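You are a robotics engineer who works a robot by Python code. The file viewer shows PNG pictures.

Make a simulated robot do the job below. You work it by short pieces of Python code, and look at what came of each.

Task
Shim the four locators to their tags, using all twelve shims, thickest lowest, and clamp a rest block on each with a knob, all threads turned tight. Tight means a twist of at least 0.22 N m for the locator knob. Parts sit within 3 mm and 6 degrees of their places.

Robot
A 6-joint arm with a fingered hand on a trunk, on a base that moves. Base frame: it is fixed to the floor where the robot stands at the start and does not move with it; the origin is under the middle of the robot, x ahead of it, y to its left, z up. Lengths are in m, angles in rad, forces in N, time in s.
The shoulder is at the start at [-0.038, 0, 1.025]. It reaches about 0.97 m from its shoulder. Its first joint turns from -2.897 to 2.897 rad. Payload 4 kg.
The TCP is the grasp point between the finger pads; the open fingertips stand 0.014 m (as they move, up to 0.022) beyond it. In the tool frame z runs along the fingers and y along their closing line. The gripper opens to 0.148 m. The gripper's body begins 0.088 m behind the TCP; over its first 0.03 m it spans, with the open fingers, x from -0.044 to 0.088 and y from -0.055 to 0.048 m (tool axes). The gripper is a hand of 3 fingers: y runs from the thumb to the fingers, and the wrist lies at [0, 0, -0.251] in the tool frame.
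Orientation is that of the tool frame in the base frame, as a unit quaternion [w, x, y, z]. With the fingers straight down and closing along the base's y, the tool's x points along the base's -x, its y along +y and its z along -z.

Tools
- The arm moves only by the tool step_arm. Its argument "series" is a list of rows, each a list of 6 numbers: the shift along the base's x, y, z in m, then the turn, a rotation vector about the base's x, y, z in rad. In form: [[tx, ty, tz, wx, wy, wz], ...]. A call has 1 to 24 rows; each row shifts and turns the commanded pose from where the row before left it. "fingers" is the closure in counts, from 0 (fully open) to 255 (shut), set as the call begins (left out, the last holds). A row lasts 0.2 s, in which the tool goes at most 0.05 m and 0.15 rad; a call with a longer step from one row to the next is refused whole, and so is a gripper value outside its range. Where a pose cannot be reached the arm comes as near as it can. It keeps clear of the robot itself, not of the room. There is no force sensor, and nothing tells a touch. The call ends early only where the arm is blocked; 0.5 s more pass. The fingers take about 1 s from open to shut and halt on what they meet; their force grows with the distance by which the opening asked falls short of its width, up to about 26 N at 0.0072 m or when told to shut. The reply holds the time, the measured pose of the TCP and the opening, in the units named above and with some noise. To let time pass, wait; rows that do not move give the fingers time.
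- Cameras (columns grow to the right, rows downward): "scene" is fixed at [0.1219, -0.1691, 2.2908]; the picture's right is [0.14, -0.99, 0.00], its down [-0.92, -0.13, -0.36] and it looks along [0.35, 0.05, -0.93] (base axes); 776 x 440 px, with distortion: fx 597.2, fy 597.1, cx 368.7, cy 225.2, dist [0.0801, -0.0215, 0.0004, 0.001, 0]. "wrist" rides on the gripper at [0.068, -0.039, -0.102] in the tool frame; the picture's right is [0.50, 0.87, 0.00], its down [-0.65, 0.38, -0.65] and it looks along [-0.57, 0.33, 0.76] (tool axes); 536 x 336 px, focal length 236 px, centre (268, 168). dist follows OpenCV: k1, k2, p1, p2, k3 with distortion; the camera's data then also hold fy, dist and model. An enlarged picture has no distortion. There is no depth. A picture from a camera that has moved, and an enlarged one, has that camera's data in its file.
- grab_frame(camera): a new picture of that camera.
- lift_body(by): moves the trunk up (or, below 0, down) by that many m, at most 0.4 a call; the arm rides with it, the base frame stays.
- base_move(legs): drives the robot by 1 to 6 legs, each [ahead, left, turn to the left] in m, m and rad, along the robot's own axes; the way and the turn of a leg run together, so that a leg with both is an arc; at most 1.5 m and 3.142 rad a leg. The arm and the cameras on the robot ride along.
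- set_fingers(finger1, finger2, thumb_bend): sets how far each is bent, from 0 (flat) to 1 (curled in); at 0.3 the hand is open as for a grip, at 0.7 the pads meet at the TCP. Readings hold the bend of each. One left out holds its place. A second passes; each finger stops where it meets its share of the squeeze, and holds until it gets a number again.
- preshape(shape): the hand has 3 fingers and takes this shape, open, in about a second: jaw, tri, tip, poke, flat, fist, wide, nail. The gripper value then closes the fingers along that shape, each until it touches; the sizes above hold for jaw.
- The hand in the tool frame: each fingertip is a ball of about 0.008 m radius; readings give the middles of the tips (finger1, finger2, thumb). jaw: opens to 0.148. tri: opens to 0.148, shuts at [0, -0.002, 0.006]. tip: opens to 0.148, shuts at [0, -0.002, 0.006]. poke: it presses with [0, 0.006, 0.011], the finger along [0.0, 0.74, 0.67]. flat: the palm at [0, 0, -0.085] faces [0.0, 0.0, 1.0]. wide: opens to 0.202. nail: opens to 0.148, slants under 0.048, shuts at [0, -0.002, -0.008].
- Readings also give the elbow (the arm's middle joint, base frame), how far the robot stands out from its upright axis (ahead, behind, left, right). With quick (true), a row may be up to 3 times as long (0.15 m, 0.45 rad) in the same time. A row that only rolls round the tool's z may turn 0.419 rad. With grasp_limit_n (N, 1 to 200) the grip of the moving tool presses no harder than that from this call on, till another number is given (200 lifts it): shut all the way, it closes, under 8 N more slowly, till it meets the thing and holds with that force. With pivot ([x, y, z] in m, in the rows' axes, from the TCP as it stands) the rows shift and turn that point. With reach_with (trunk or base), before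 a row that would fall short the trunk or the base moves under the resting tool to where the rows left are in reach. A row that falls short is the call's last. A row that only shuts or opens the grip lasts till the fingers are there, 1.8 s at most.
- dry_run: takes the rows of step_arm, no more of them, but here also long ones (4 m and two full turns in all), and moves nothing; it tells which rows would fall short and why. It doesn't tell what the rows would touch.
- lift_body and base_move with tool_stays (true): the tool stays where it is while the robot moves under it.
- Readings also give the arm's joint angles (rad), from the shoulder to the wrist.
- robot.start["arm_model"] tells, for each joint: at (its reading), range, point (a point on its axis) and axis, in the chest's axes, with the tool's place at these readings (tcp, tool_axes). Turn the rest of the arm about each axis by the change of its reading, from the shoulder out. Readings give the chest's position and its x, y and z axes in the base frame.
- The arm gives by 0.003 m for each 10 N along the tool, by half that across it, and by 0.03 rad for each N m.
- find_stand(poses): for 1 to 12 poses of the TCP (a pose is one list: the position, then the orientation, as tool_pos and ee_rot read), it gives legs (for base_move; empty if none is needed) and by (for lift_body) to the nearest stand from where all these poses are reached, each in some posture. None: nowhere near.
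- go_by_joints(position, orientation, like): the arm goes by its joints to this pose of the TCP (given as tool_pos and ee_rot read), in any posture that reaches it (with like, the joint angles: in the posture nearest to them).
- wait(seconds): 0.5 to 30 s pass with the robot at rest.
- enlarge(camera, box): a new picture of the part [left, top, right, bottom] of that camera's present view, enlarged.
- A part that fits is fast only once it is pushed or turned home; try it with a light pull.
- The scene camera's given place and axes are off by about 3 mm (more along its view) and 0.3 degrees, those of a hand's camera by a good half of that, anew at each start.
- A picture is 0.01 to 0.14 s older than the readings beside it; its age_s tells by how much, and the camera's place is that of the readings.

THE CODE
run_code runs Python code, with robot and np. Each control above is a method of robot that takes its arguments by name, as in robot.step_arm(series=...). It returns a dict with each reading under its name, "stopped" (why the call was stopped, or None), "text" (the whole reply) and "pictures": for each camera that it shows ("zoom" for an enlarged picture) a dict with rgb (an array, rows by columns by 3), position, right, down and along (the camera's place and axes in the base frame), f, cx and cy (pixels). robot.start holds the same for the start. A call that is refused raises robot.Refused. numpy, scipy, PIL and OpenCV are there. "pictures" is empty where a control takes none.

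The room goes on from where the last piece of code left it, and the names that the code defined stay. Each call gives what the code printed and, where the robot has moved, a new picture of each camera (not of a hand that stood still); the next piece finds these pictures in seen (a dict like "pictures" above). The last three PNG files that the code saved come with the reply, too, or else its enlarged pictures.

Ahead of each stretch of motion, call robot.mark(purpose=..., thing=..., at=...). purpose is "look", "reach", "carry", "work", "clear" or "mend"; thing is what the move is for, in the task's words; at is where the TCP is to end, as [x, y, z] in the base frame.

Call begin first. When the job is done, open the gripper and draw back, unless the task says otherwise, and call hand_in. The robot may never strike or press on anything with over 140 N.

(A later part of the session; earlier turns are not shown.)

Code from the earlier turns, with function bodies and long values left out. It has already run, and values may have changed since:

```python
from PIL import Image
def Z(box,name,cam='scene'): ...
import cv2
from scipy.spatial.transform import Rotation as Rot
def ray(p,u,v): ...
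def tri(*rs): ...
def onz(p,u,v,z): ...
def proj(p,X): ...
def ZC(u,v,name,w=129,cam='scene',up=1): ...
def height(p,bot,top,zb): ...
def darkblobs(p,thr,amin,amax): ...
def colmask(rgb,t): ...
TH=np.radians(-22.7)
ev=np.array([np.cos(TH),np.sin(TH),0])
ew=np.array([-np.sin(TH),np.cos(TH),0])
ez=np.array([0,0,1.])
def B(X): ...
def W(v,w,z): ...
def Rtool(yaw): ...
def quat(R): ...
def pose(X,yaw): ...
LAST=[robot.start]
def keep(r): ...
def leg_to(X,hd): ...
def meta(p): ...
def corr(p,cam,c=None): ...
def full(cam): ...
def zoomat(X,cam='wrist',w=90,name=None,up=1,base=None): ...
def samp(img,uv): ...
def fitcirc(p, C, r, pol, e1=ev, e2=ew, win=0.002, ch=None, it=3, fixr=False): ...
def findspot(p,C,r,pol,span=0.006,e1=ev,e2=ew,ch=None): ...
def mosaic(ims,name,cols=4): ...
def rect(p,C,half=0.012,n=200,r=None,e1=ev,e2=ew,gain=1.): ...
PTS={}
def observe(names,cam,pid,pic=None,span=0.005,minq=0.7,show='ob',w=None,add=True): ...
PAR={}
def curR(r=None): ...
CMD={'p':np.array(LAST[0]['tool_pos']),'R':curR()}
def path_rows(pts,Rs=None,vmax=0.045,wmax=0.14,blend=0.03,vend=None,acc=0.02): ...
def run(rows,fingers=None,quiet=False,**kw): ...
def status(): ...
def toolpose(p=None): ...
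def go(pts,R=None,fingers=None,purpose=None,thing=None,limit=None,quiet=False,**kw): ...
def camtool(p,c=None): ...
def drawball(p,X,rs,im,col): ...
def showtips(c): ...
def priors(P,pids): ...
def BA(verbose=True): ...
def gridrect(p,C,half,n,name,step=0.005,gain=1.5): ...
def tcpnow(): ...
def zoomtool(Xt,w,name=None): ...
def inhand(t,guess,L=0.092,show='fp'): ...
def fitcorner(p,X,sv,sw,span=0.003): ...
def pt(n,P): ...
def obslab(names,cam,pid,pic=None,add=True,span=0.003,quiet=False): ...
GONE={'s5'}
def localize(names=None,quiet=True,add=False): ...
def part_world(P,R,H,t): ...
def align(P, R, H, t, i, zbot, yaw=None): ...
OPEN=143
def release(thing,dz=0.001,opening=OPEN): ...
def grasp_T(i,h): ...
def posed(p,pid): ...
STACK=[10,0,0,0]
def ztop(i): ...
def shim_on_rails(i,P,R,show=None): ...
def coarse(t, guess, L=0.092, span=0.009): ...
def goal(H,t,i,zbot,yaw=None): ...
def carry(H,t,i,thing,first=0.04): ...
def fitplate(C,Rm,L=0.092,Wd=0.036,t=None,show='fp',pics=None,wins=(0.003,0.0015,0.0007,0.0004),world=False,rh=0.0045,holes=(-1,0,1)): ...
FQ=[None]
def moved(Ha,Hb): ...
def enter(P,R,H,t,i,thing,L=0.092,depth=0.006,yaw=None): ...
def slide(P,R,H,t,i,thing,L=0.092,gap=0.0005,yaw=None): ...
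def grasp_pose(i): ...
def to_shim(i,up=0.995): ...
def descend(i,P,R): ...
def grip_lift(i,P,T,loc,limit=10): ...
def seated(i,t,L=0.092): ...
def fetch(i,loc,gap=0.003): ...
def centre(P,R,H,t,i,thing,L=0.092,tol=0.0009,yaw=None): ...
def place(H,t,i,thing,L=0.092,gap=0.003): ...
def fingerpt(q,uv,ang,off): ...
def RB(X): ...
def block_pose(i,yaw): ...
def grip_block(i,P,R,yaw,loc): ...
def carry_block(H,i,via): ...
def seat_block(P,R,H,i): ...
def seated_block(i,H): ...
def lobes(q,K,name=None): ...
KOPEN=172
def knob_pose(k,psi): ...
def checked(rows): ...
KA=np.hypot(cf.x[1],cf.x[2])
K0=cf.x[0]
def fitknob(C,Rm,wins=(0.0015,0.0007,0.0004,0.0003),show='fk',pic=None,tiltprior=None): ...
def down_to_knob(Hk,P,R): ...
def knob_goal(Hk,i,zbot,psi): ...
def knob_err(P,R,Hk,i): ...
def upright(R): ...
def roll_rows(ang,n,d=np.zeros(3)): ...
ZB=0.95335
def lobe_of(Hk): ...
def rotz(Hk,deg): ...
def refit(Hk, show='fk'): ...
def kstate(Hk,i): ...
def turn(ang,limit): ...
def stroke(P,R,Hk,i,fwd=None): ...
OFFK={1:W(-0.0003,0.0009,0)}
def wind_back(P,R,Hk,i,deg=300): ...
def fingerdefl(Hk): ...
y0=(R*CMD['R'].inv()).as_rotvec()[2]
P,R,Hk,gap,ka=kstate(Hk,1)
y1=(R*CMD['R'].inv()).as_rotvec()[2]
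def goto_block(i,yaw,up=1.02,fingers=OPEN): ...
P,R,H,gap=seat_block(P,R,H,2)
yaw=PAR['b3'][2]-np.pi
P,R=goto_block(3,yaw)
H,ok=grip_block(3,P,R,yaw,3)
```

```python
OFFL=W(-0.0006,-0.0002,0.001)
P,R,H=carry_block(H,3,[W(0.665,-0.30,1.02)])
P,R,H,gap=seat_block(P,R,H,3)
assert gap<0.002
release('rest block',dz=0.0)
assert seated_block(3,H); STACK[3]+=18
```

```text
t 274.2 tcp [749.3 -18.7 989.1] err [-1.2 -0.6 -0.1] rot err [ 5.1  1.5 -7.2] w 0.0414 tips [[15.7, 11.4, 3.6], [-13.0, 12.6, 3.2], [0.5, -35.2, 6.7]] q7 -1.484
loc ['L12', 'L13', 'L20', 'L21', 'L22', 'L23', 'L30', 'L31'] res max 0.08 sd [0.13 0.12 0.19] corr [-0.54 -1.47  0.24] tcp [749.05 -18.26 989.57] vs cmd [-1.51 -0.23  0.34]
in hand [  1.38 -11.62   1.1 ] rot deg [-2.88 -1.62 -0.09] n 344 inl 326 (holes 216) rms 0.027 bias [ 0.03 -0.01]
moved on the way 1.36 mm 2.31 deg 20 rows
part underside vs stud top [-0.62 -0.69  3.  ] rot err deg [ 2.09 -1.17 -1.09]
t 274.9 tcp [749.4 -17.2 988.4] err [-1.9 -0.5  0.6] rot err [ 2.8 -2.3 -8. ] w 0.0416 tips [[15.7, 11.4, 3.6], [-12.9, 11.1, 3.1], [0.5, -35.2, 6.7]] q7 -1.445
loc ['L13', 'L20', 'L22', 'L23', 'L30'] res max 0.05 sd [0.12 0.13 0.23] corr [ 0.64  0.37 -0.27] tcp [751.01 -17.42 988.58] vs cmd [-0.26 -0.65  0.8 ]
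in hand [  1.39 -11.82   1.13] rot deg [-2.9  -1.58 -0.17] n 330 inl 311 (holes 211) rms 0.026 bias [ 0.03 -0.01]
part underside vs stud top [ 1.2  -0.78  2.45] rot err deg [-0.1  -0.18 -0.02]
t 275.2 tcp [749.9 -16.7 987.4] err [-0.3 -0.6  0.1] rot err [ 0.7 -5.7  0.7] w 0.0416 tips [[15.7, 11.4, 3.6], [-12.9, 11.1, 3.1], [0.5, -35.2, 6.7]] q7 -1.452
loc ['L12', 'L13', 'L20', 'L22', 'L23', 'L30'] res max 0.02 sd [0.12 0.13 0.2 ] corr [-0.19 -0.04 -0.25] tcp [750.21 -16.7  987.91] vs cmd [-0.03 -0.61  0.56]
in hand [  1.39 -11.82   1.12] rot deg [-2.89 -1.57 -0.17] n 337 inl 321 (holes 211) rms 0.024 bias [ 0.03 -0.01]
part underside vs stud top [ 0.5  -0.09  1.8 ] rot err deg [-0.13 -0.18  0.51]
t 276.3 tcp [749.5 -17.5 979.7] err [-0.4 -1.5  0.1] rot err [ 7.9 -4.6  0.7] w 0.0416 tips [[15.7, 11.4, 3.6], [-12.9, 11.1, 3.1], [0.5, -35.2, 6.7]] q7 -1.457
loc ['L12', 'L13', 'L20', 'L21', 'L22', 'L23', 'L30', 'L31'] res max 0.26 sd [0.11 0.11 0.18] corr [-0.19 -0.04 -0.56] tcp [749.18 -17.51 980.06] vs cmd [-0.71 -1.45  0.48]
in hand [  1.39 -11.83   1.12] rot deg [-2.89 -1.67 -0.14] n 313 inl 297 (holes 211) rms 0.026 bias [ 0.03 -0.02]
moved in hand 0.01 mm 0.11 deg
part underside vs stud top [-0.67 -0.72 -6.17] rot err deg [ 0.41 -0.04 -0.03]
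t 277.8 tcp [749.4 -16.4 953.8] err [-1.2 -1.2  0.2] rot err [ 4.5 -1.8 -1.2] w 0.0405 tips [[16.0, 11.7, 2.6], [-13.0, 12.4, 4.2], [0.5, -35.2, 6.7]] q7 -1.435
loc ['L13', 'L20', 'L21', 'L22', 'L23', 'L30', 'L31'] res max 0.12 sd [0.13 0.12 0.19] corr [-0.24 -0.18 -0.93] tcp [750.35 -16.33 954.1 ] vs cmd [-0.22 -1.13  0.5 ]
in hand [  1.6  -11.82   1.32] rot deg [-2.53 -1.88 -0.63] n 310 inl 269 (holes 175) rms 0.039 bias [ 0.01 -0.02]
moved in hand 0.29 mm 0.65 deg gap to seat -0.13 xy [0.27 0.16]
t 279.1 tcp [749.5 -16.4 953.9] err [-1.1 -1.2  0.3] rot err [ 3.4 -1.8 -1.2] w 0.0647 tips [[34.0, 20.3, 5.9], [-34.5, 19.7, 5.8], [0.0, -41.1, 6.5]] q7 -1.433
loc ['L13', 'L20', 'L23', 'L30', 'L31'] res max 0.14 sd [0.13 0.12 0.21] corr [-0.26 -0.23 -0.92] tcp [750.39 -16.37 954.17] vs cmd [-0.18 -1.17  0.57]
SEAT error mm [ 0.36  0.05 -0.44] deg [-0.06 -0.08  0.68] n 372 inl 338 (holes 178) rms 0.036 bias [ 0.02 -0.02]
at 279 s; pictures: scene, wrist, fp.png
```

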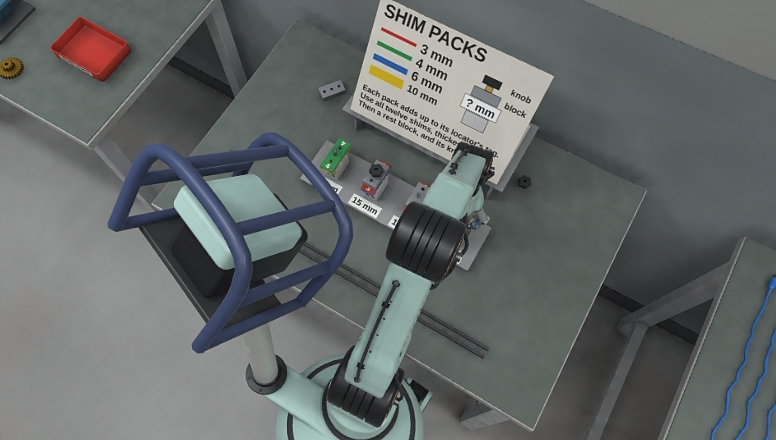

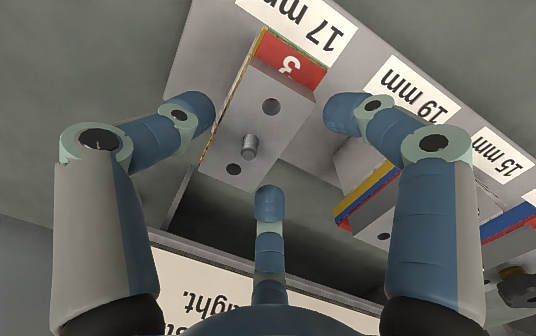

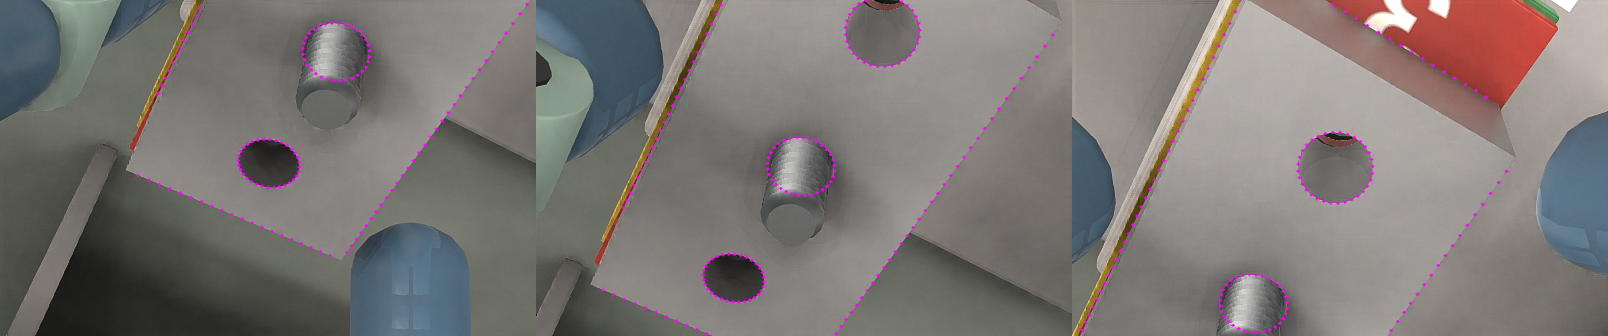

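```python
def hand_pts(rt):
    rk=0.0615-(0.0405-rt)*0.42; out=[]
    for a in np.radians([30,150,270]):
        e=np.array([np.cos(a),np.sin(a),0]); J=[(0.041,-0.085,0.013),(rk,-0.045,0.0145),(rt+0.011,-0.014,0.012),(rt,0.005,0.0095)]
        for (r1,z1,s1),(r2,z2,s2) in zip(J[:-1],J[1:]):
            for t in np.linspace(0,1,6): out.append([*(e*(r1+(r2-r1)*t)+[0,0,z1+(z2-z1)*t]),s1+(s2-s1)*t])
    for z,rr in ((-0.088,0.05),(-0.1,0.05),(-0.118,0.05),(-0.136,0.05),(-0.17,0.055),(-0.21,0.07),(-0.25,0.075),(-0.29,0.07)):
        for a in np.linspace(0,2*np.pi,24,endpoint=False): out.append([rr*np.cos(a),rr*np.sin(a),z,0])
    out.append([0.068,-0.039,-0.11,0.028])
    return np.array(out)
def boxd(X,lo,hi): return np.linalg.norm(np.maximum(np.maximum(np.array(lo)-X,X-np.array(hi)),0),axis=1)
def sign_clear(p,R,rt):
    h=hand_pts(rt); X=p+R.apply(h[:,:3]); X=np.stack([X@ev,X@ew,X[:,2]],1)
    d=[boxd(X,(0.862,-0.079,0.940),(1.07,0.383,0.952)),boxd(X,(0.88,-0.052,0.84),(1.06,0.356,0.941))]
    for z in np.arange(0.95,1.27,0.02): d.append(boxd(X,(0.868+(z-0.955)*0.42,-0.060,z),(1.07,0.364,z+0.02)))
    return (np.min(d,0)-h[:,3]).min()
def path_clear(rows,rt):
    p=CMD['p'].copy();R=CMD['R'];o=[]
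    for q in rows: p=p+np.array(q[:3]);R=Rot.from_rotvec(q[3:])*R;o.append(sign_clear(p,R,rt))
    return np.array(o)*1000
LEAN=np.radians(10); Rg=Rot.from_rotvec(ev*LEAN)*Rtool(TH+np.radians(-2))
T=W(*PAR['k3'],PAR['z'][2]-0.0058)-Rg.apply([0,0,0.0059]); Th=T+W(0,-0.010,0.024)
p=CMD['p'].copy()
rows=checked(path_rows([W(*B(p)[:2],1.02),W(0.85,-0.17,1.0),W(0.94,-0.15,0.92),Th],Rg,blend=[0.03,0.05,0.03],acc=0.015,vend=0.005))
print(path_clear(rows,0.035).round(),[round(sign_clear(Th+(T-Th)*t,Rg,0.033)*1000,1) for t in np.linspace(0,1,6)])
assert path_clear(rows,0.035).min()>5
robot.mark(purpose='reach',thing='knob',at=[float(a) for a in T])
# the fingers keep their width until they are above the block, so the narrower opening is asked for with the whole call only slightly
run(rows[:3]+rows[3:],fingers=155)
P,R=localize(); Kt=R.inv().apply(PTS['k3'][0]-P); Rk=R.inv().as_matrix()@Rot.from_rotvec([0,0,TH+np.radians(35)]).as_matrix()
Hk=fitknob(Kt,Rk); print(B(P+R.apply(Hk[0])), sign_clear(P,R,0.037))
```

```text
[59. 70. 62. 40. 28. 47. 62. 48. 35. 19. 10.  8.] [np.float64(8.9), np.float64(8.3), np.float64(8.9), np.float64(8.8), np.float64(9.0), np.float64(5.9)]
t 281.9 tcp [ 966.3 -126.1  885.5] err [-0.8 -1.4 -0.8] rot err [-1.4  3.2 -0.1] w 0.0578 tips [[32.6, 19.3, 6.5], [-32.1, 18.6, 5.4], [0.1, -36.8, 6.1]] q7 -1.796
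loc ['k3'] res max 0.02 sd [0.64 0.26 0.84] corr [1.71 0.5  0.  ] tcp [ 966.91 -125.56  886.63] vs cmd [-0.18 -0.86  0.3 ]
knob in hand [ 0.18  7.39 25.66] tilt [0.54 9.95] lobe 24.6 n 176 inl 166 (hole 48) rms 0.039
[ 0.9669 -0.1139  0.8626] 0.00872138061778093
at 282 s; pictures: scene, wrist, fk.png
```

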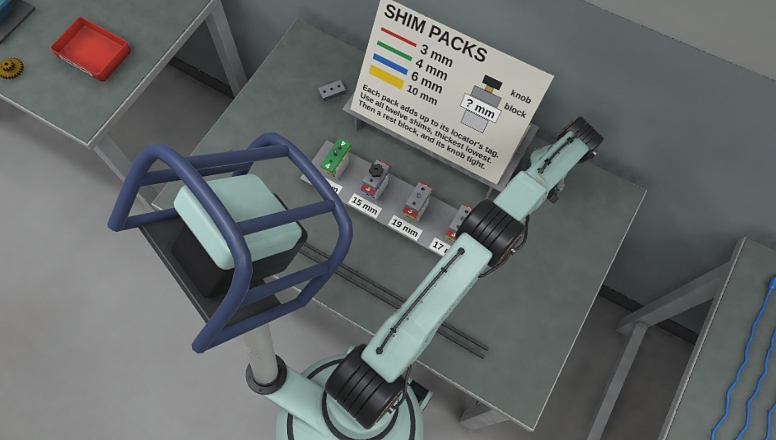

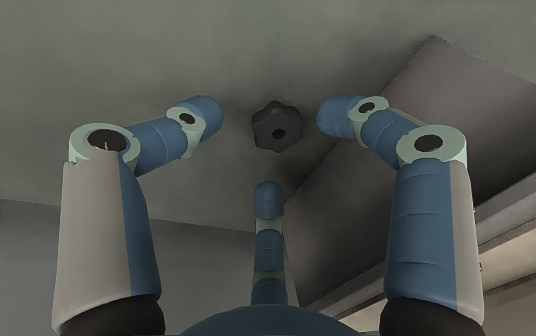

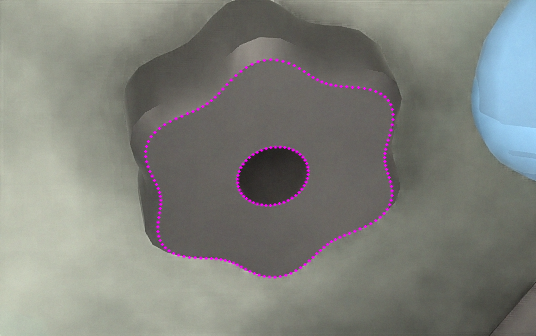

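```python
d=T-P
go([CMD['p']+d],None,167,'reach','knob',acc=0.01,vend=0.004)
P,R=localize(); Hk=fitknob(R.inv().apply(PTS['k3'][0]-P),Hk[1],show=None); print('err',B(P-T)*1000,'clear',sign_clear(P,R,0.033))
assert np.abs(P-T).max()<0.002
GONE.add('k3')
run([[0]*6,[0]*6],fingers=255,grasp_limit_n=12)
Hk=fitknob(*Hk)
```

```text
t 282.9 tcp [ 965.9 -114.5  862.3] err [-1.4 -0.7  0.3] rot err [-0.2  1.3 -0.3] w 0.0501 tips [[28.7, 15.6, 4.4], [-29.5, 16.4, 5.7], [-0.2, -33.1, 6.0]] q7 -1.789
loc ['k3'] res max 0.01 sd [0.5  0.18 0.56] corr [-0.27 -0.15 -0.2 ] tcp [ 967.13 -114.32  863.13] vs cmd [-0.15 -0.49  1.09]
knob in hand [0.48 0.24 0.25] tilt [0.5  9.99] lobe 24.6 n 166 inl 160 (hole 48) rms 0.039
err [0.0342 0.3739 0.7939] clear 0.006604184789230657
t 284.6 tcp [ 966.  -114.8  862.3] err [-1.2 -1.   0.3] rot err [-0.3  0.7 -0.5] w 0.0301 tips [[21.3, 11.3, 4.6], [-19.1, 12.7, 5.1], [-0.2, -20.2, 5.3]] q7 -1.789
knob in hand [ 3.94 -0.47 -4.85] tilt [-2.73  4.41] lobe 16.6 n 79 inl 55 (hole 2) rms 0.049
at 285 s; pictures: scene, wrist, fk.png
```

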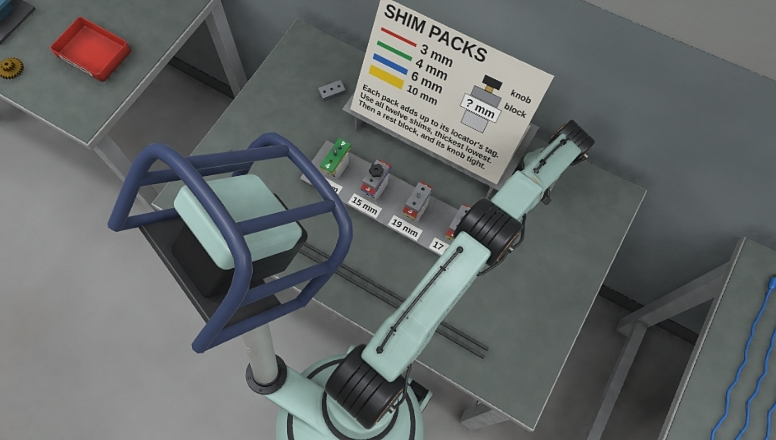

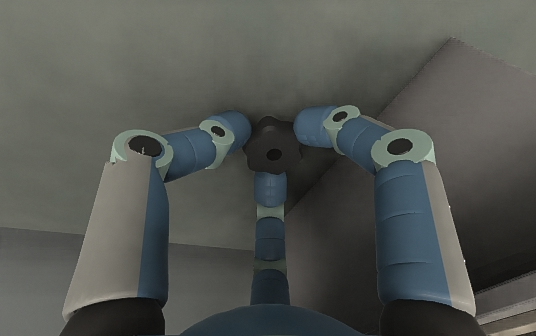

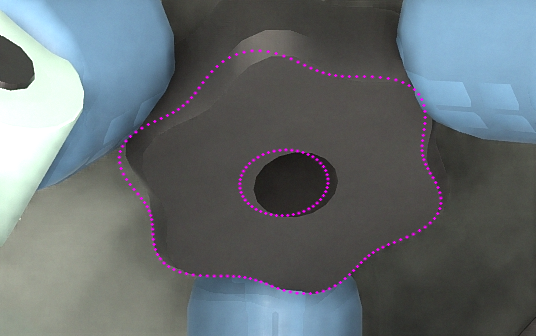

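```python
def refit(Hk,show='fk',tiltprior=30,keep=False):
    p=zoomtool(Hk[0]-Hk[1][:,2]*0.002,100); q=camtool(p); img=q['rgb'].astype(float).mean(2)
    Rm=np.diag([1.,-1,-1])
    if keep: n=Hk[1][:,2]; Rm=Rot.align_vectors([n],[[0,0,-1.]])[0].as_matrix()@Rm
    C,_,ql=fitcirc(q,findspot(q,Hk[0],0.0043,1,0.004,e1=Rm[:,0],e2=Rm[:,1]),0.0043,1,e1=Rm[:,0],e2=Rm[:,1],win=0.001)
    a=np.radians(np.arange(0,360,2.)); D=np.cos(a)[:,None]*Rm[:,0]-np.sin(a)[:,None]*Rm[:,1]; sc=[]
    for t0 in np.arange(-30,30,1.):
        r_=K0+KA*np.cos(6*(a-np.radians(t0))); d=np.abs(samp(img,proj(q,C+D*(r_+0.0004)[:,None]))-samp(img,proj(q,C+D*(r_-0.0004)[:,None]))); sc.append(np.sqrt(np.minimum(d,25)).sum())
    t0=np.arange(-30,30,1.)[np.argmax(sc)]
    return fitknob(C,Rot.from_rotvec(-Rm[:,2]*np.radians(t0)).as_matrix()@Rm,pic=p,show=show,wins=(0.0009,0.0006,0.0004,0.0003),tiltprior=tiltprior)
Hk=refit((np.array([0.0005,0.001,0.0002]),R.inv().as_matrix()),keep=True,tiltprior=None,show=None)
assert FQ[0][0]>120
st=PAR['stud3']; robot.mark(purpose='carry',thing='knob',at=[float(a) for a in W(st[0],st[1],st[2]+0.013)])
run([[*map(float,W(0,-0.0005,0.002)),0,0,0],[*map(float,W(0,-0.002,0.004)),0,0,0],[*map(float,W(0,-0.005,0.008)),0,0,0]])
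Hk=refit(Hk,keep=True,tiltprior=None)
```

```text
knob in hand [ 1.2   2.66 -0.05] tilt [1.15 7.54] lobe 20.1 n 148 inl 140 (hole 48) rms 0.037
t 285.7 tcp [ 967.2 -121.7  877.3] err [-0.1 -0.4  1.3] rot err [-0.1  2.  -3.6] w 0.0301 tips [[21.3, 11.3, 4.6], [-19.1, 12.7, 5.1], [-0.2, -20.2, 5.3]] q7 -1.796
knob in hand [1.11 2.71 0.06] tilt [1.04 7.36] lobe 20.1 n 148 inl 140 (hole 48) rms 0.035
at 286 s; pictures: scene, wrist, fk.png
```

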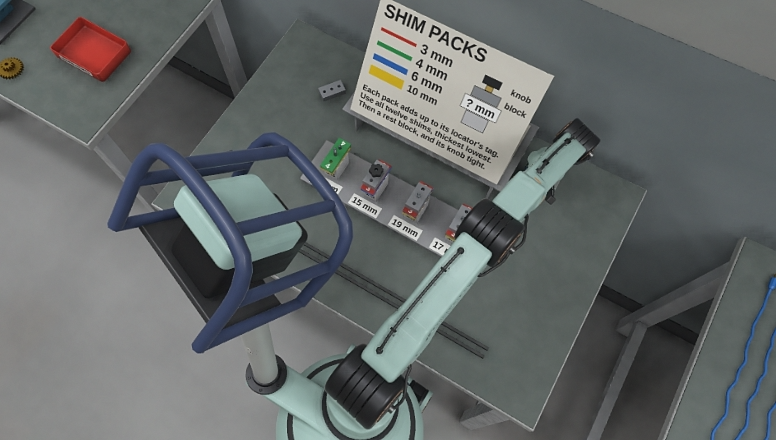

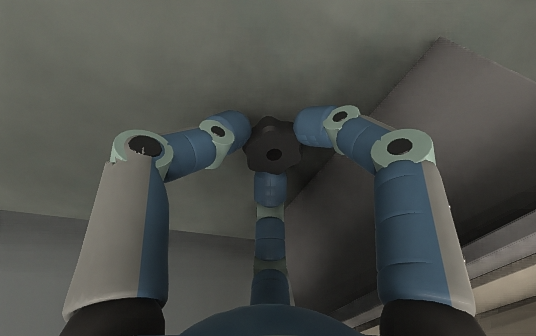

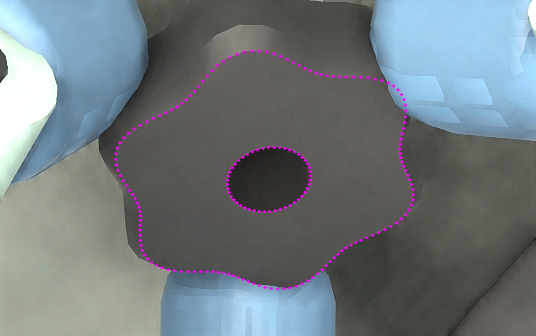

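```python
def carry_knob(Hk,i,psi,via,off,check_sign=True,blend=None):
    Pt,Rt=knob_goal(Hk,i,PAR[f'stud{i}'][2]+0.004,psi); Pt=Pt-off
    rows=checked(path_rows(via+[Pt+ez*0.025,Pt],Rt,blend=(blend or [0.04]*len(via))+[0.022],acc=0.014,vend=0.003))
    c=path_clear(rows,0.023); print('clear',c.round()); assert c.min()>5
    robot.mark(purpose='carry',thing='knob',at=[float(a) for a in Pt]); run(rows)
    P,R=localize(); Hk=refit(Hk,keep=True,tiltprior=None); assert FQ[0][0]>120
    e,n=knob_err(P,R,Hk,i); return P,R,Hk,e,n
P,R,Hk,e,n=carry_knob(Hk,3,30,[W(0.94,-0.16,0.915),W(0.84,-0.16,1.025)],W(-0.0005,-0.0006,0.0007),blend=[0.025,0.05])
```

```text
clear [17. 32. 47. 54. 56. 48. 44. 60. 82. 94. 90. 89.]
t 288.4 tcp [752.1 -30.2 993.5] err [ 0.9 -0.5  0.8] rot err [ 9.4  2.2 -2.7] w 0.0302 tips [[19.6, 12.5, 5.6], [-19.6, 11.0, 5.2], [-0.2, -20.2, 5.3]] q7 -2.213
loc ['L23', 'L30'] res max 0.03 sd [0.14 0.42 0.65] corr [-0.47 -1.22 -1.05] tcp [752.07 -30.65 993.54] vs cmd [ 0.81 -0.95  0.89]
knob in hand [ 0.51  2.56 -0.19] tilt [-0.15  6.54] lobe 20.8 n 178 inl 171 (hole 48) rms 0.034
knob bottom vs stud top [1.33 0.05 4.44] top xy [ 1.93 -0.2 ] tilt deg [ 1.55 -0.64]
at 288 s; pictures: scene, wrist, fk.png
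```

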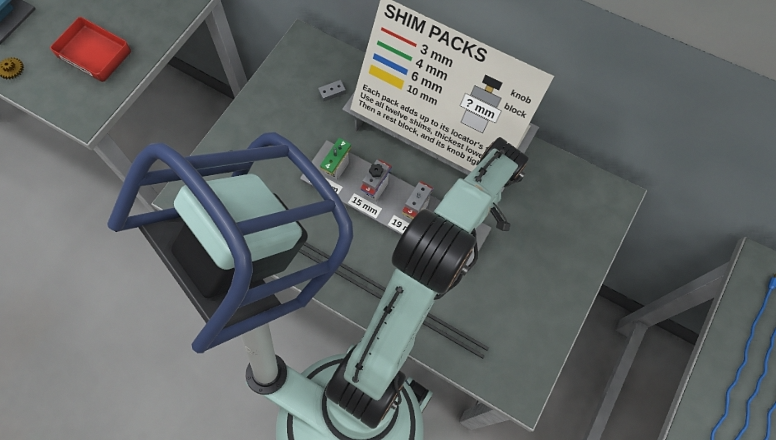

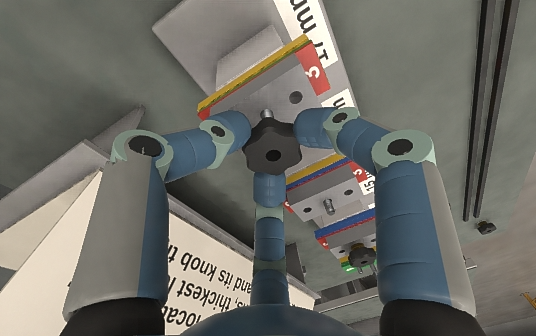

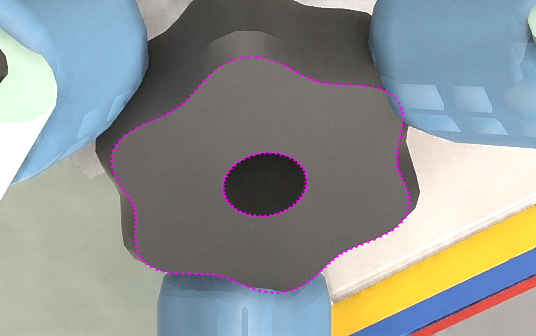

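```python
def add_block_marks(i,dv,dw,dyaw):
    st=PAR[f'stud{i}']; a=0.0028+np.radians(dyaw)
    for k in(-1,1): PTS[f'h{i}_{k}']=(W(st[0]+dv/1000+0.022*k*np.cos(a),st[1]+dw/1000+0.022*k*np.sin(a),0.9534),0.00447,1)
add_block_marks(3,0.36+0.0,0.05,0.68); add_block_marks(2,-0.74,-0.69,0.0)
def stud_overlay(P,R,i):
    st=W(*PAR[f'stud{i}']); p=zoomtool(R.inv().apply(st-P)+np.array([0,0,0.005]),130); q=camtool(p)
    im=np.clip(p['rgb']*1.3,0,255).astype(np.uint8); im=cv2.resize(im,None,fx=2,fy=2,interpolation=cv2.INTER_CUBIC); a=np.linspace(0,2*np.pi,60)
    for z,r_ in ((-0.014,0.004),(-0.001,0.004)):
        uv=proj(q,R.inv().apply(st+ez*z+r_*(np.cos(a)[:,None]*ev+np.sin(a)[:,None]*ew)-P))*2-.5; cv2.polylines(im,[(uv*16).astype(np.int32)],True,(255,0,255),1,cv2.LINE_AA,4)
    Image.fromarray(im).save('g.png')
P,R=localize(quiet=False); e,n=knob_err(P,R,Hk,3); stud_overlay(P,R,3)
```

```text
stud2 d [ 0.33 -1.16] r 2.66 q 0.56 REJ
stud3 d [1.95 2.05] r 2.85 q 0.56 REJ
h3_-1 d [0.58 1.57] r 4.51 q 1.00 
h3_1 d [1.38 0.38] r 4.51 q 0.46 REJ
h2_-1 d [0.55 2.9 ] r 4.52 q 1.00 
h2_1 d [1.  2.9] r 4.51 q 1.00 
L20 [0. 0.] 9 REJ
L21 [0. 0.] 9 REJ
L22 [0.42 1.99] 0.24 REJ
L23 [0.27 2.01] 0.04 
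L30 [0.28 1.8 ] 0.02 
L31 [0. 0.] 9 REJ

loc ['h3_-1', 'h2_-1', 'h2_1', 'L23', 'L30'] res max 0.16 sd [0.11 0.17 0.17] corr [-0.52 -0.97 -1.22] tcp [752.02 -30.42 993.36] vs cmd [ 0.77 -0.73  0.71]
knob bottom vs stud top [1.29 0.27 4.26] top xy [1.88 0.03] tilt deg [ 1.55 -0.63]
at 288 s; pictures: g.png
```

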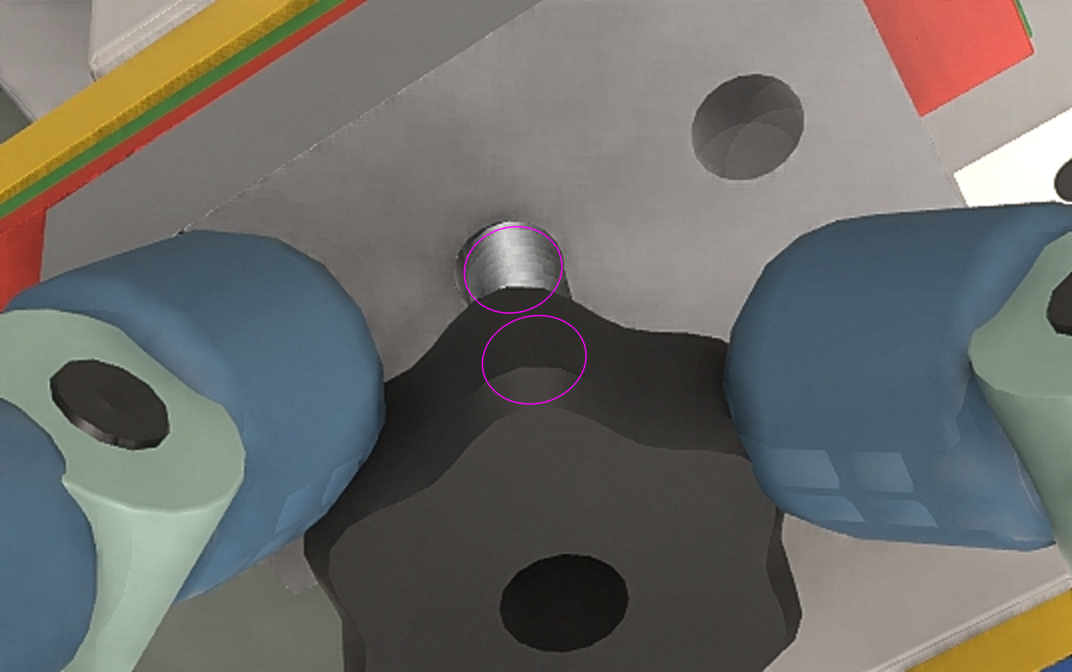

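```python
def knob_centre(P,R,Hk,e,n,i,level=True,gain=0.6):
    for k in range(3):
        if np.linalg.norm(e[:2])<0.0008 and (k>0 or not level or np.linalg.norm(n[:2])<0.02): break
        dR=Rot.from_rotvec(np.cross(n,ez)) if level else upright(R)
        st=W(*PAR[f'stud{i}']); bot=st+e; d=(bot-P)-dR.apply(bot-P); d[:2]-=e[:2]*gain; d[2]-=max(e[2]-0.002,0); gain=0.9
        run([[*map(float,d),*map(float,dR.as_rotvec())]])
        P,R=localize(); Hk=refit(Hk,keep=True,tiltprior=None); e,n=knob_err(P,R,Hk,i)
    return P,R,Hk,e,n
def knob_on(P,R,Hk,e,n,i,depth=0.009):
    d=-e*0.8; dz=e[2]
    robot.mark(purpose='carry',thing='knob',at=[float(a) for a in P-e-ez*depth])
    rest=dz+depth-0.0035
    run([[d[0],d[1],-0.0015,0,0,0],[0,0,-0.002,0,0,0],[0,0,-rest*0.4,0,0,0],[0,0,-rest*0.4,0,0,0],[0,0,-rest*0.2,0,0,0]])
    P,R=localize(); Hk=refit(Hk,keep=True,tiltprior=None); e,n=knob_err(P,R,Hk,i)
    return P,R,Hk,e,n
P,R,Hk,e,n=knob_centre(P,R,Hk,e,n,3)
assert np.linalg.norm(e[:2])<0.0009
P,R,Hk,e,n=knob_on(P,R,Hk,e,n,3)
```

```text
t 288.9 tcp [749.8 -30.3 991. ] err [-0.1 -0.7  0.5] rot err [ 6.2  1.3 -3.7] w 0.0302 tips [[19.6, 12.5, 5.6], [-19.6, 11.0, 5.2], [-0.2, -20.2, 5.3]] q7 -2.204
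loc ['h3_-1', 'h2_-1', 'h2_1', 'L23', 'L30'] res max 0.11 sd [0.12 0.15 0.17] corr [ 0.17 -1.32 -1.02] tcp [750.66 -30.19 991.67] vs cmd [ 0.76 -0.57  1.2 ]
knob in hand [ 0.52  2.57 -0.2 ] tilt [-0.14  6.51] lobe 20.8 n 176 inl 171 (hole 48) rms 0.035
knob bottom vs stud top [0.52 0.21 2.49] top xy [0.5  0.27] tilt deg [-0.06  0.15]
t 290.1 tcp [750.3 -32.  978.4] err [ 0.8 -2.3 -0.6] rot err [ 5.5  1.4 -3.1] w 0.0302 tips [[19.6, 12.5, 5.6], [-19.6, 11.0, 5.2], [-0.2, -20.2, 5.3]] q7 -2.211
loc ['h2_-1', 'h2_1', 'L23', 'L30'] res max 0.07 sd [0.13 0.16 0.15] corr [-0.67  1.06 -1.09] tcp [750.01 -30.77 979.86] vs cmd [ 0.52 -0.98  0.89]
knob in hand [ 0.5   2.63 -0.38] tilt [-0.09  6.31] lobe 20.8 n 178 inl 172 (hole 48) rms 0.036
knob bottom vs stud top [-0.16 -0.26 -9.12] top xy [-0.16 -0.27] tilt deg [ 0.01 -0.02]
at 290 s; pictures: scene, wrist, fk.png
```

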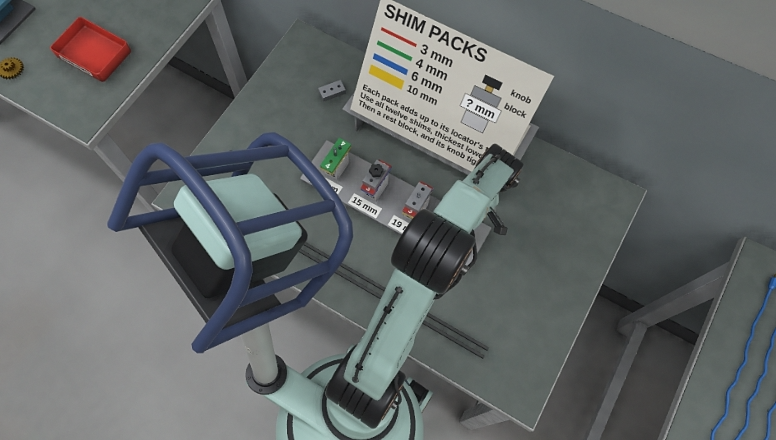

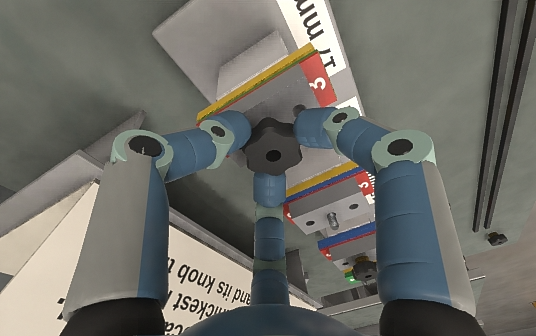

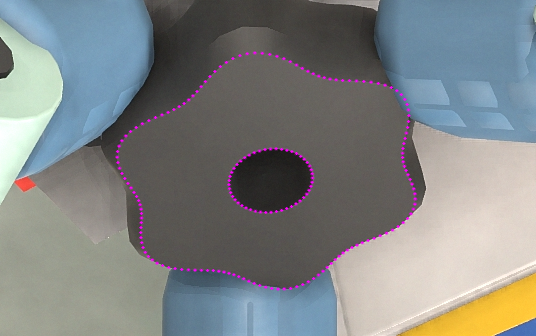

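```python
OFFK[3]=W(0.0,-0.0008,0)
top=P+R.apply(Hk[0]); x=R.apply(Hk[1][:,0]); ka=np.degrees(np.arctan2(x@ew,x@ev))%60; psi=ka+60*np.round((68-ka)/60); print(ka,psi)
Rg=Rtool(TH+np.radians(psi)); Tg=W(*PAR['stud3'][:2],top[2]-0.0012-0.0008)-OFFK[3]
robot.mark(purpose='work',thing='knob',at=[float(a) for a in Tg])
run([[0]*6]+checked(path_rows([Tg],Rg,acc=0.01,vmax=0.01,wmax=0.14)),fingers=KOPEN)
P,R,Hk,gap,ka=kstate((np.array([0,0,-0.0012]),Hk[1]),3)
assert abs(lobe_of(Hk))<6 and np.linalg.norm(Hk[0][:2])<0.003 and LAST[0]['joint angles'][6]<-2.4
turn(np.radians(300),200)
P,R,Hk,gap,ka=kstate(Hk,3)
```

```text
8.97831009070427 68.97831009070427
t 292.5 tcp [747.8 -28.2 976.7] err [-0.6 -0.5 -1.8] rot err [ 2.8  5.4 -1.6] w 0.0483 tips [[26.8, 16.5, 5.8], [-27.7, 16.3, 6.3], [0.3, -31.9, 5.8]] q7 -2.752
loc ['h3_-1', 'h2_1', 'L20', 'L32', 'L33'] res max 0.24 sd [0.12 0.12 0.15] corr [-0.72 -0.52  0.17] tcp [748.6  -28.25 978.84] vs cmd [ 0.15 -0.52  0.31]
knob in hand [ 0.68 -0.15 -1.85] tilt [0.   0.35] lobe -0.1 n 186 inl 176 (hole 48) rms 0.036
knob bottom vs stud top [ 0.06 -0.41 -8.97] top xy [ 0.05 -0.42] tilt deg [-0.03 -0.02]
GAP 5.34 mm, hand yaw lag -2.0 mrad, knob angle 9.0, lobe -0.1
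t 296.4 tcp [748.  -29.5 976. ] err [-0.4 -1.8 -1.5] rot err [ -1.    3.2 -10. ] w 0.0302 tips [[17.6, 11.7, 5.8], [-18.2, 12.1, 4.9], [0.0, -21.4, 4.6]] q7 2.496
loc ['h3_1', 'L32'] res max 0.27 sd [0.23 0.27 0.52] corr [ 0.22  0.25 -0.13] tcp [748.44 -28.66 976.45] vs cmd [-0.   -0.94 -1.04]
knob in hand [-0.01  0.05 -2.47] tilt [-0.    0.08] lobe -11.2 n 185 inl 173 (hole 48) rms 0.037
knob bottom vs stud top [ -0.08  -0.17 -10.73] top xy [-0.04 -0.16] tilt deg [0.1  0.01]
GAP 3.58 mm, hand yaw lag -9.9 mrad, knob angle 19.6, lobe -11.2
at 296 s; pictures: scene, wrist, fk.png
```

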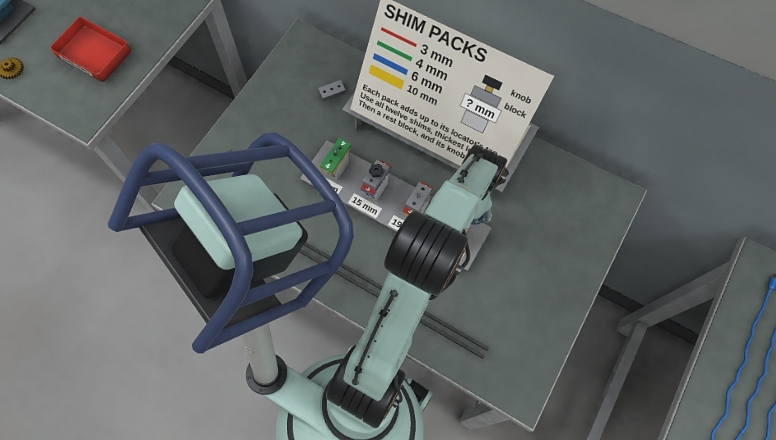

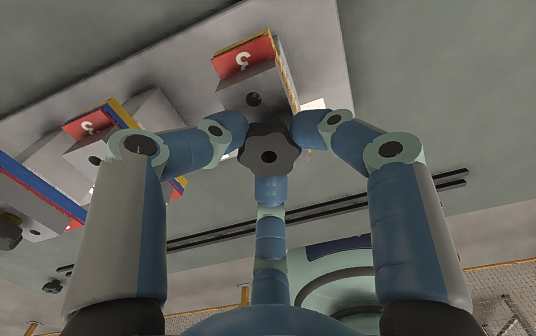

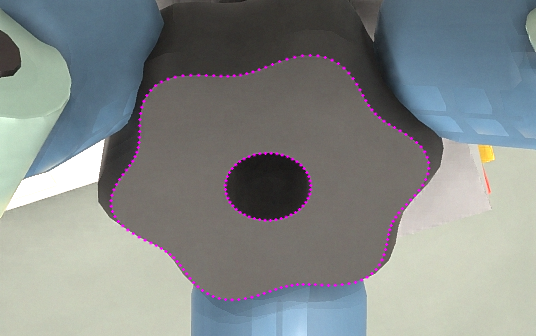

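```python
def q7(): return LAST[0]['joint angles'][6]
def wind_back(P,R,Hk,i,ztop_,deg=300):
    st=W(*PAR[f'stud{i}']); d=st-OFFK[i]-CMD['p']; d[2]=(ztop_-0.0012-0.0002)-CMD['p'][2]
    ang=min(np.radians(deg-lobe_of(Hk)),q7()+2.86); n=int(np.ceil(ang/0.415))
    robot.mark(purpose='work',thing='knob',at=[float(a) for a in CMD['p']+d])
    run([[0]*6]+roll_rows(-ang,n,d),fingers=KOPEN,quiet=True)
    return ang
def stroke(P,R,Hk,i,g,ka,qend=2.6,fwd=None):
    wind_back(P,R,Hk,i,ZB+g+0.022)
    ang=qend-q7() if fwd is None else np.radians(fwd)
    turn(ang,200)
    P,R,Hk,gap,ka2=kstate((np.array([0,0,-0.0015]),Hk[1]),i)
    d=(ka-ka2)%60; d+=60*np.round((np.degrees(ang)-8-d)/60); g-=d/360*0.00125
    print('   hand turned %.0f, knob turned %.0f, counted gap %.2f'%(np.degrees(ang),d,g*1000))
    return P,R,Hk,g,ka2
g=0.00425
for k in range(3): P,R,Hk,g,ka=stroke(P,R,Hk,3,g,ka)
```

```text
t 304.7 tcp [747.1 -27.6 977. ] err [-1.3  0.1 -0.1] rot err [ 1.7  0.6 -4.8] w 0.0278 tips [[19.3, 9.6, 5.7], [-16.3, 10.9, 5.2], [-0.6, -22.0, 6.0]] q7 2.602
loc ['h3_1', 'L23', 'L32'] res max 0.15 sd [0.17 0.14 0.27] corr [ 0.62  0.68 -0.64] tcp [747.85 -27.69 977.45] vs cmd [-0.6   0.04  0.33]
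knob in hand [ 1.31 -0.15 -1.26] tilt [-0.06  0.06] lobe -9.2 n 182 inl 173 (hole 48) rms 0.037
knob bottom vs stud top [  0.25  -0.16 -10.95] top xy [ 0.22 -0.19] tilt deg [-0.06 -0.09]
GAP 3.36 mm, hand yaw lag -4.9 mrad, knob angle 11.4, lobe -9.2
   hand turned 313, knob turned 308, counted gap 3.18
t 313.3 tcp [748.1 -27.9 974.8] err [-0.3 -0.1 -1.3] rot err [-0.2  5.2 -6.9] w 0.0291 tips [[19.4, 12.3, 5.7], [-17.5, 11.4, 4.8], [0.1, -21.8, 6.1]] q7 2.613
loc ['h3_1', 'L32'] res max 0.14 sd [0.19 0.18 0.43] corr [ 0.51 -0.21 -0.17] tcp [747.   -27.58 975.27] vs cmd [-1.45  0.14 -0.78]
knob in hand [ 1.6  -0.7  -1.68] tilt [-0.19  0.16] lobe 0.6 n 184 inl 168 (hole 48) rms 0.038
knob bottom vs stud top [ -0.03  -0.09 -12.71] top xy [-0.01 -0.05] tilt deg [0.05 0.09]
GAP 1.59 mm, hand yaw lag -6.8 mrad, knob angle 1.0, lobe 0.6
   hand turned 310, knob turned 310, counted gap 2.10
t 321.6 tcp [747.6 -29.5 972.7] err [-0.9 -1.8 -2.3] rot err [ 1.   4.1 -3.4] w 0.0304 tips [[17.7, 9.9, 5.3], [-19.5, 10.4, 5.7], [0.0, -22.8, 5.2]] q7 2.604
loc ['h3_1', 'L32'] res max 0.06 sd [0.15 0.16 0.38] corr [-0.13  1.6  -0.92] tcp [747.54 -28.85 973.99] vs cmd [-0.9  -1.13 -1.02]
knob in hand [ 0.31 -0.82 -2.17] tilt [-0.17  0.22] lobe -3.4 n 185 inl 171 (hole 47) rms 0.037
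knob bottom vs stud top [ -0.02  -0.14 -13.5 ] top xy [-0.04 -0.16] tilt deg [-0.05 -0.03]
GAP 0.80 mm, hand yaw lag -3.3 mrad, knob angle 5.4, lobe -3.4
   hand turned 299, knob turned 296, counted gap 1.08
at 322 s; pictures: scene, wrist, fk.png
```

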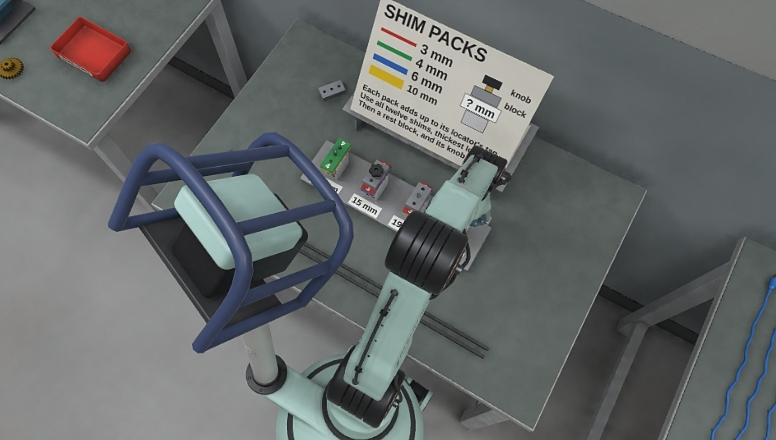

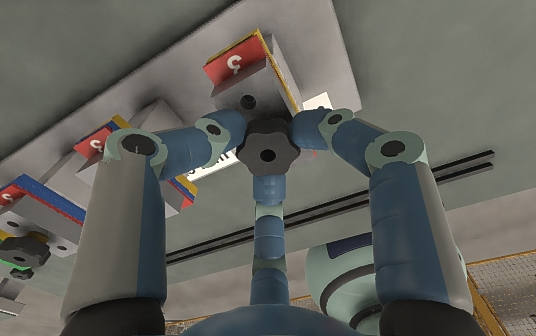

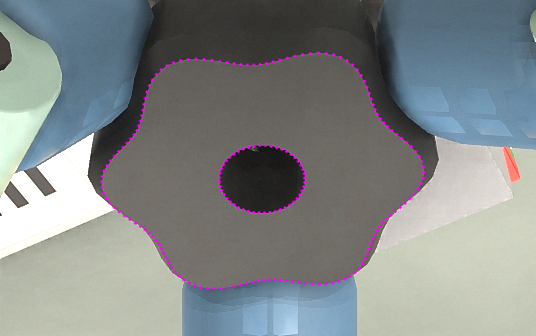

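```python
def lag(R): return (R*CMD['R'].inv()).as_rotvec()[2]*1000
def tighten(P,R,Hk,i,g,ka,target=10.5,maxsteps=8):
    for k in range(maxsteps):
        y=lag(R)
        if y>=target: break
        step=30 if y<4 else float(np.clip((target+2.5-y)/0.3,8,28))
        step=min(step,np.degrees(2.86-q7()))
        if step<5: print('wrist at its end'); break
        run(roll_rows(np.radians(step),max(2,int(np.ceil(step/9))),-ez*0.00125*step/360),quiet=True)
        P,R,Hk,gap,ka2=kstate(Hk,i); d=(ka-ka2+10)%60-10; g-=d/360*0.00125; ka=ka2
        print('   step %.0f knob turned %.1f counted gap %.2f q7 %.3f'%(step,d,g*1000,q7())); fingerdefl(Hk)
        if d<0.3*step and k>0 and y>4: print('knob stalls'); break
    return P,R,Hk,g,ka
P,R,Hk,g,ka=stroke(P,R,Hk,3,g,ka,fwd=210)
P,R,Hk,g,ka=tighten(P,R,Hk,3,g,ka)
```

```text
t 329.0 tcp [748.4 -29.4 973.3] err [-0.  -1.6 -1. ] rot err [-2.4  2.4 -1. ] w 0.0304 tips [[19.3, 11.1, 5.0], [-18.2, 11.5, 5.3], [0.2, -21.3, 5.0]] q7 0.979
loc ['L23', 'L30', 'L31'] res max 0.02 sd [0.2  0.12 0.43] corr [-0.42  0.5  -0.03] tcp [747.87 -28.59 973.82] vs cmd [-0.58 -0.87 -0.48]
knob in hand [ 0.7   0.24 -1.94] tilt [-0.14  0.08] lobe -5.2 n 187 inl 174 (hole 48) rms 0.037
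knob bottom vs stud top [  0.11   0.15 -13.9 ] top xy [0.14 0.15] tilt deg [ 0.07 -0.02]
GAP 0.41 mm, hand yaw lag -1.0 mrad, knob angle 40.8, lobe -5.2
   hand turned 210, knob turned 205, counted gap 0.37
loc ['h2_-1', 'L22', 'L23', 'L30', 'L31'] res max 0.05 sd [0.13 0.13 0.21] corr [ 0.77  0.5  -0.54] tcp [748.11 -28.27 973.89] vs cmd [-0.33 -0.54 -0.3 ]
knob in hand [ 0.71  0.24 -1.83] tilt [-0.3  -0.01] lobe -4.9 n 191 inl 184 (hole 48) rms 0.037
knob bottom vs stud top [  0.4    0.11 -13.94] top xy [0.41 0.08] tilt deg [ 0.03 -0.08]
GAP 0.36 mm, hand yaw lag 2.3 mrad, knob angle 10.7, lobe -4.9
   step 30 knob turned 30.1 counted gap 0.26 q7 1.497
finger side deflection mm [-0.  -0.1  0.2] mean 0.03 radial [21.5 22.6 21.6]
loc ['h3_1', 'h2_-1', 'h2_1', 'L22'] res max 0.06 sd [0.1  0.12 0.15] corr [ 0.87  0.49 -0.13] tcp [747.72 -28.07 974.01] vs cmd [-0.73 -0.35 -0.08]
knob in hand [ 0.91  0.12 -1.82] tilt [-0.29  0.17] lobe -6.1 n 186 inl 176 (hole 48) rms 0.036
knob bottom vs stud top [  0.09  -0.04 -13.83] top xy [ 0.06 -0.02] tilt deg [-0.09  0.05]
GAP 0.48 mm, hand yaw lag 2.9 mrad, knob angle 41.9, lobe -6.1
   step 30 knob turned 28.8 counted gap 0.16 q7 2.021
finger side deflection mm [-0.   0.1  0.2] mean 0.10 radial [21.4 21.8 21.4]
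loc ['h3_1', 'L23', 'L32'] res max 0.39 sd [0.2  0.15 0.29] corr [ 0.18  0.65 -0.68] tcp [748.28 -27.84 974.03] vs cmd [-0.17 -0.11  0.04]
knob in hand [ 0.81 -0.08 -1.63] tilt [-0.09  0.06] lobe -7.3 n 189 inl 178 (hole 47) rms 0.039
knob bottom vs stud top [  0.33   0.03 -14.  ] top xy [0.37 0.08] tilt deg [0.1  0.13]
GAP 0.31 mm, hand yaw lag 5.2 mrad, knob angle 13.2, lobe -7.3
   step 30 knob turned 28.7 counted gap 0.06 q7 2.539
finger side deflection mm [-1.1  0.1  0.2] mean -0.26 radial [20.9 21.8 21.2]
loc ['h2_-1', 'L32'] res max 0.11 sd [0.15 0.15 0.17] corr [0.77 0.09 0.37] tcp [748.3  -27.95 973.78] vs cmd [-0.14 -0.22 -0.14]
knob in hand [ 0.97 -0.07 -1.77] tilt [-0.34 -0.01] lobe -10.3 n 175 inl 162 (hole 47) rms 0.038
knob bottom vs stud top [  0.22  -0.38 -14.11] top xy [ 0.22 -0.33] tilt deg [0.02 0.12]
GAP 0.20 mm, hand yaw lag 11.3 mrad, knob angle 58.2, lobe -10.3
   step 18 knob turned 15.1 counted gap 0.01 q7 2.848
finger side deflection mm [-1.1  0.1  0.2] mean -0.26 radial [20.7 21.9 21.2]
at 334 s; pictures: scene, wrist, fk.png
```

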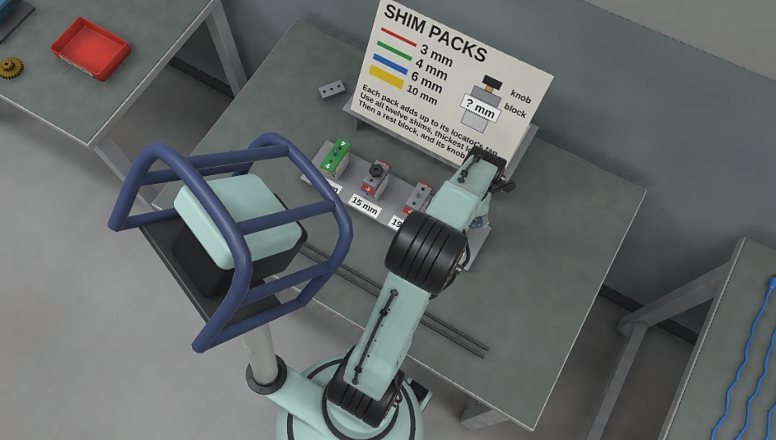

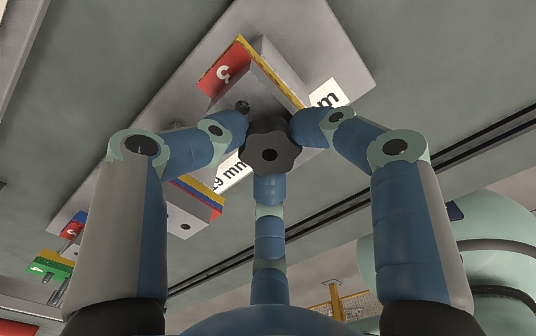

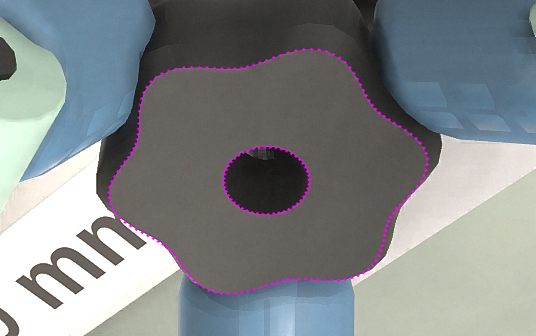

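```python
print(LAST[0]['text'])
for dg in (2,4,6,8): print(dg,robot.dry_run(series=roll_rows(np.radians(dg),1))['text'].split('\n')[0])
```

```text
time_s: 333.9
tool_pos: [0.6791, -0.3155, 0.9733]
ee_rot: [0.001, -0.677, 0.736, 0.002]
gripper_width: 0.0299
shape: jaw
bend: [0.63, 0.63, 0.62]
fingertips: [[0.0192, 0.0098, 0.0054], [-0.0183, 0.0104, 0.0052], [0.0002, -0.0213, 0.005]]
joint angles: [-0.019, 0.26, 0.0, 1.908, 0.0, 0.824, 2.848]
elbow: [0.4197, -0.2118, 1.4306]
joints allow a turn about the tool's z of: [0.0, -5.76]
trunk travel left (down, up): [-0.255, 0.062]
robot x, y, heading: [0.274, -0.1578, -0.396]
stands out: [0.517, 0.29, 0.358, 0.26]
chest position: [0.2214, -0.1335, 1.1079]
chest axes: [[0.9121, -0.3814, -0.1507], [0.3858, 0.9226, 0.0], [0.1391, -0.0581, 0.9886]]
2 every row is in reach
4 every row is in reach
6 every row is in reach
8 every row is in reach
at 334 s; pictures: scene, wrist
```

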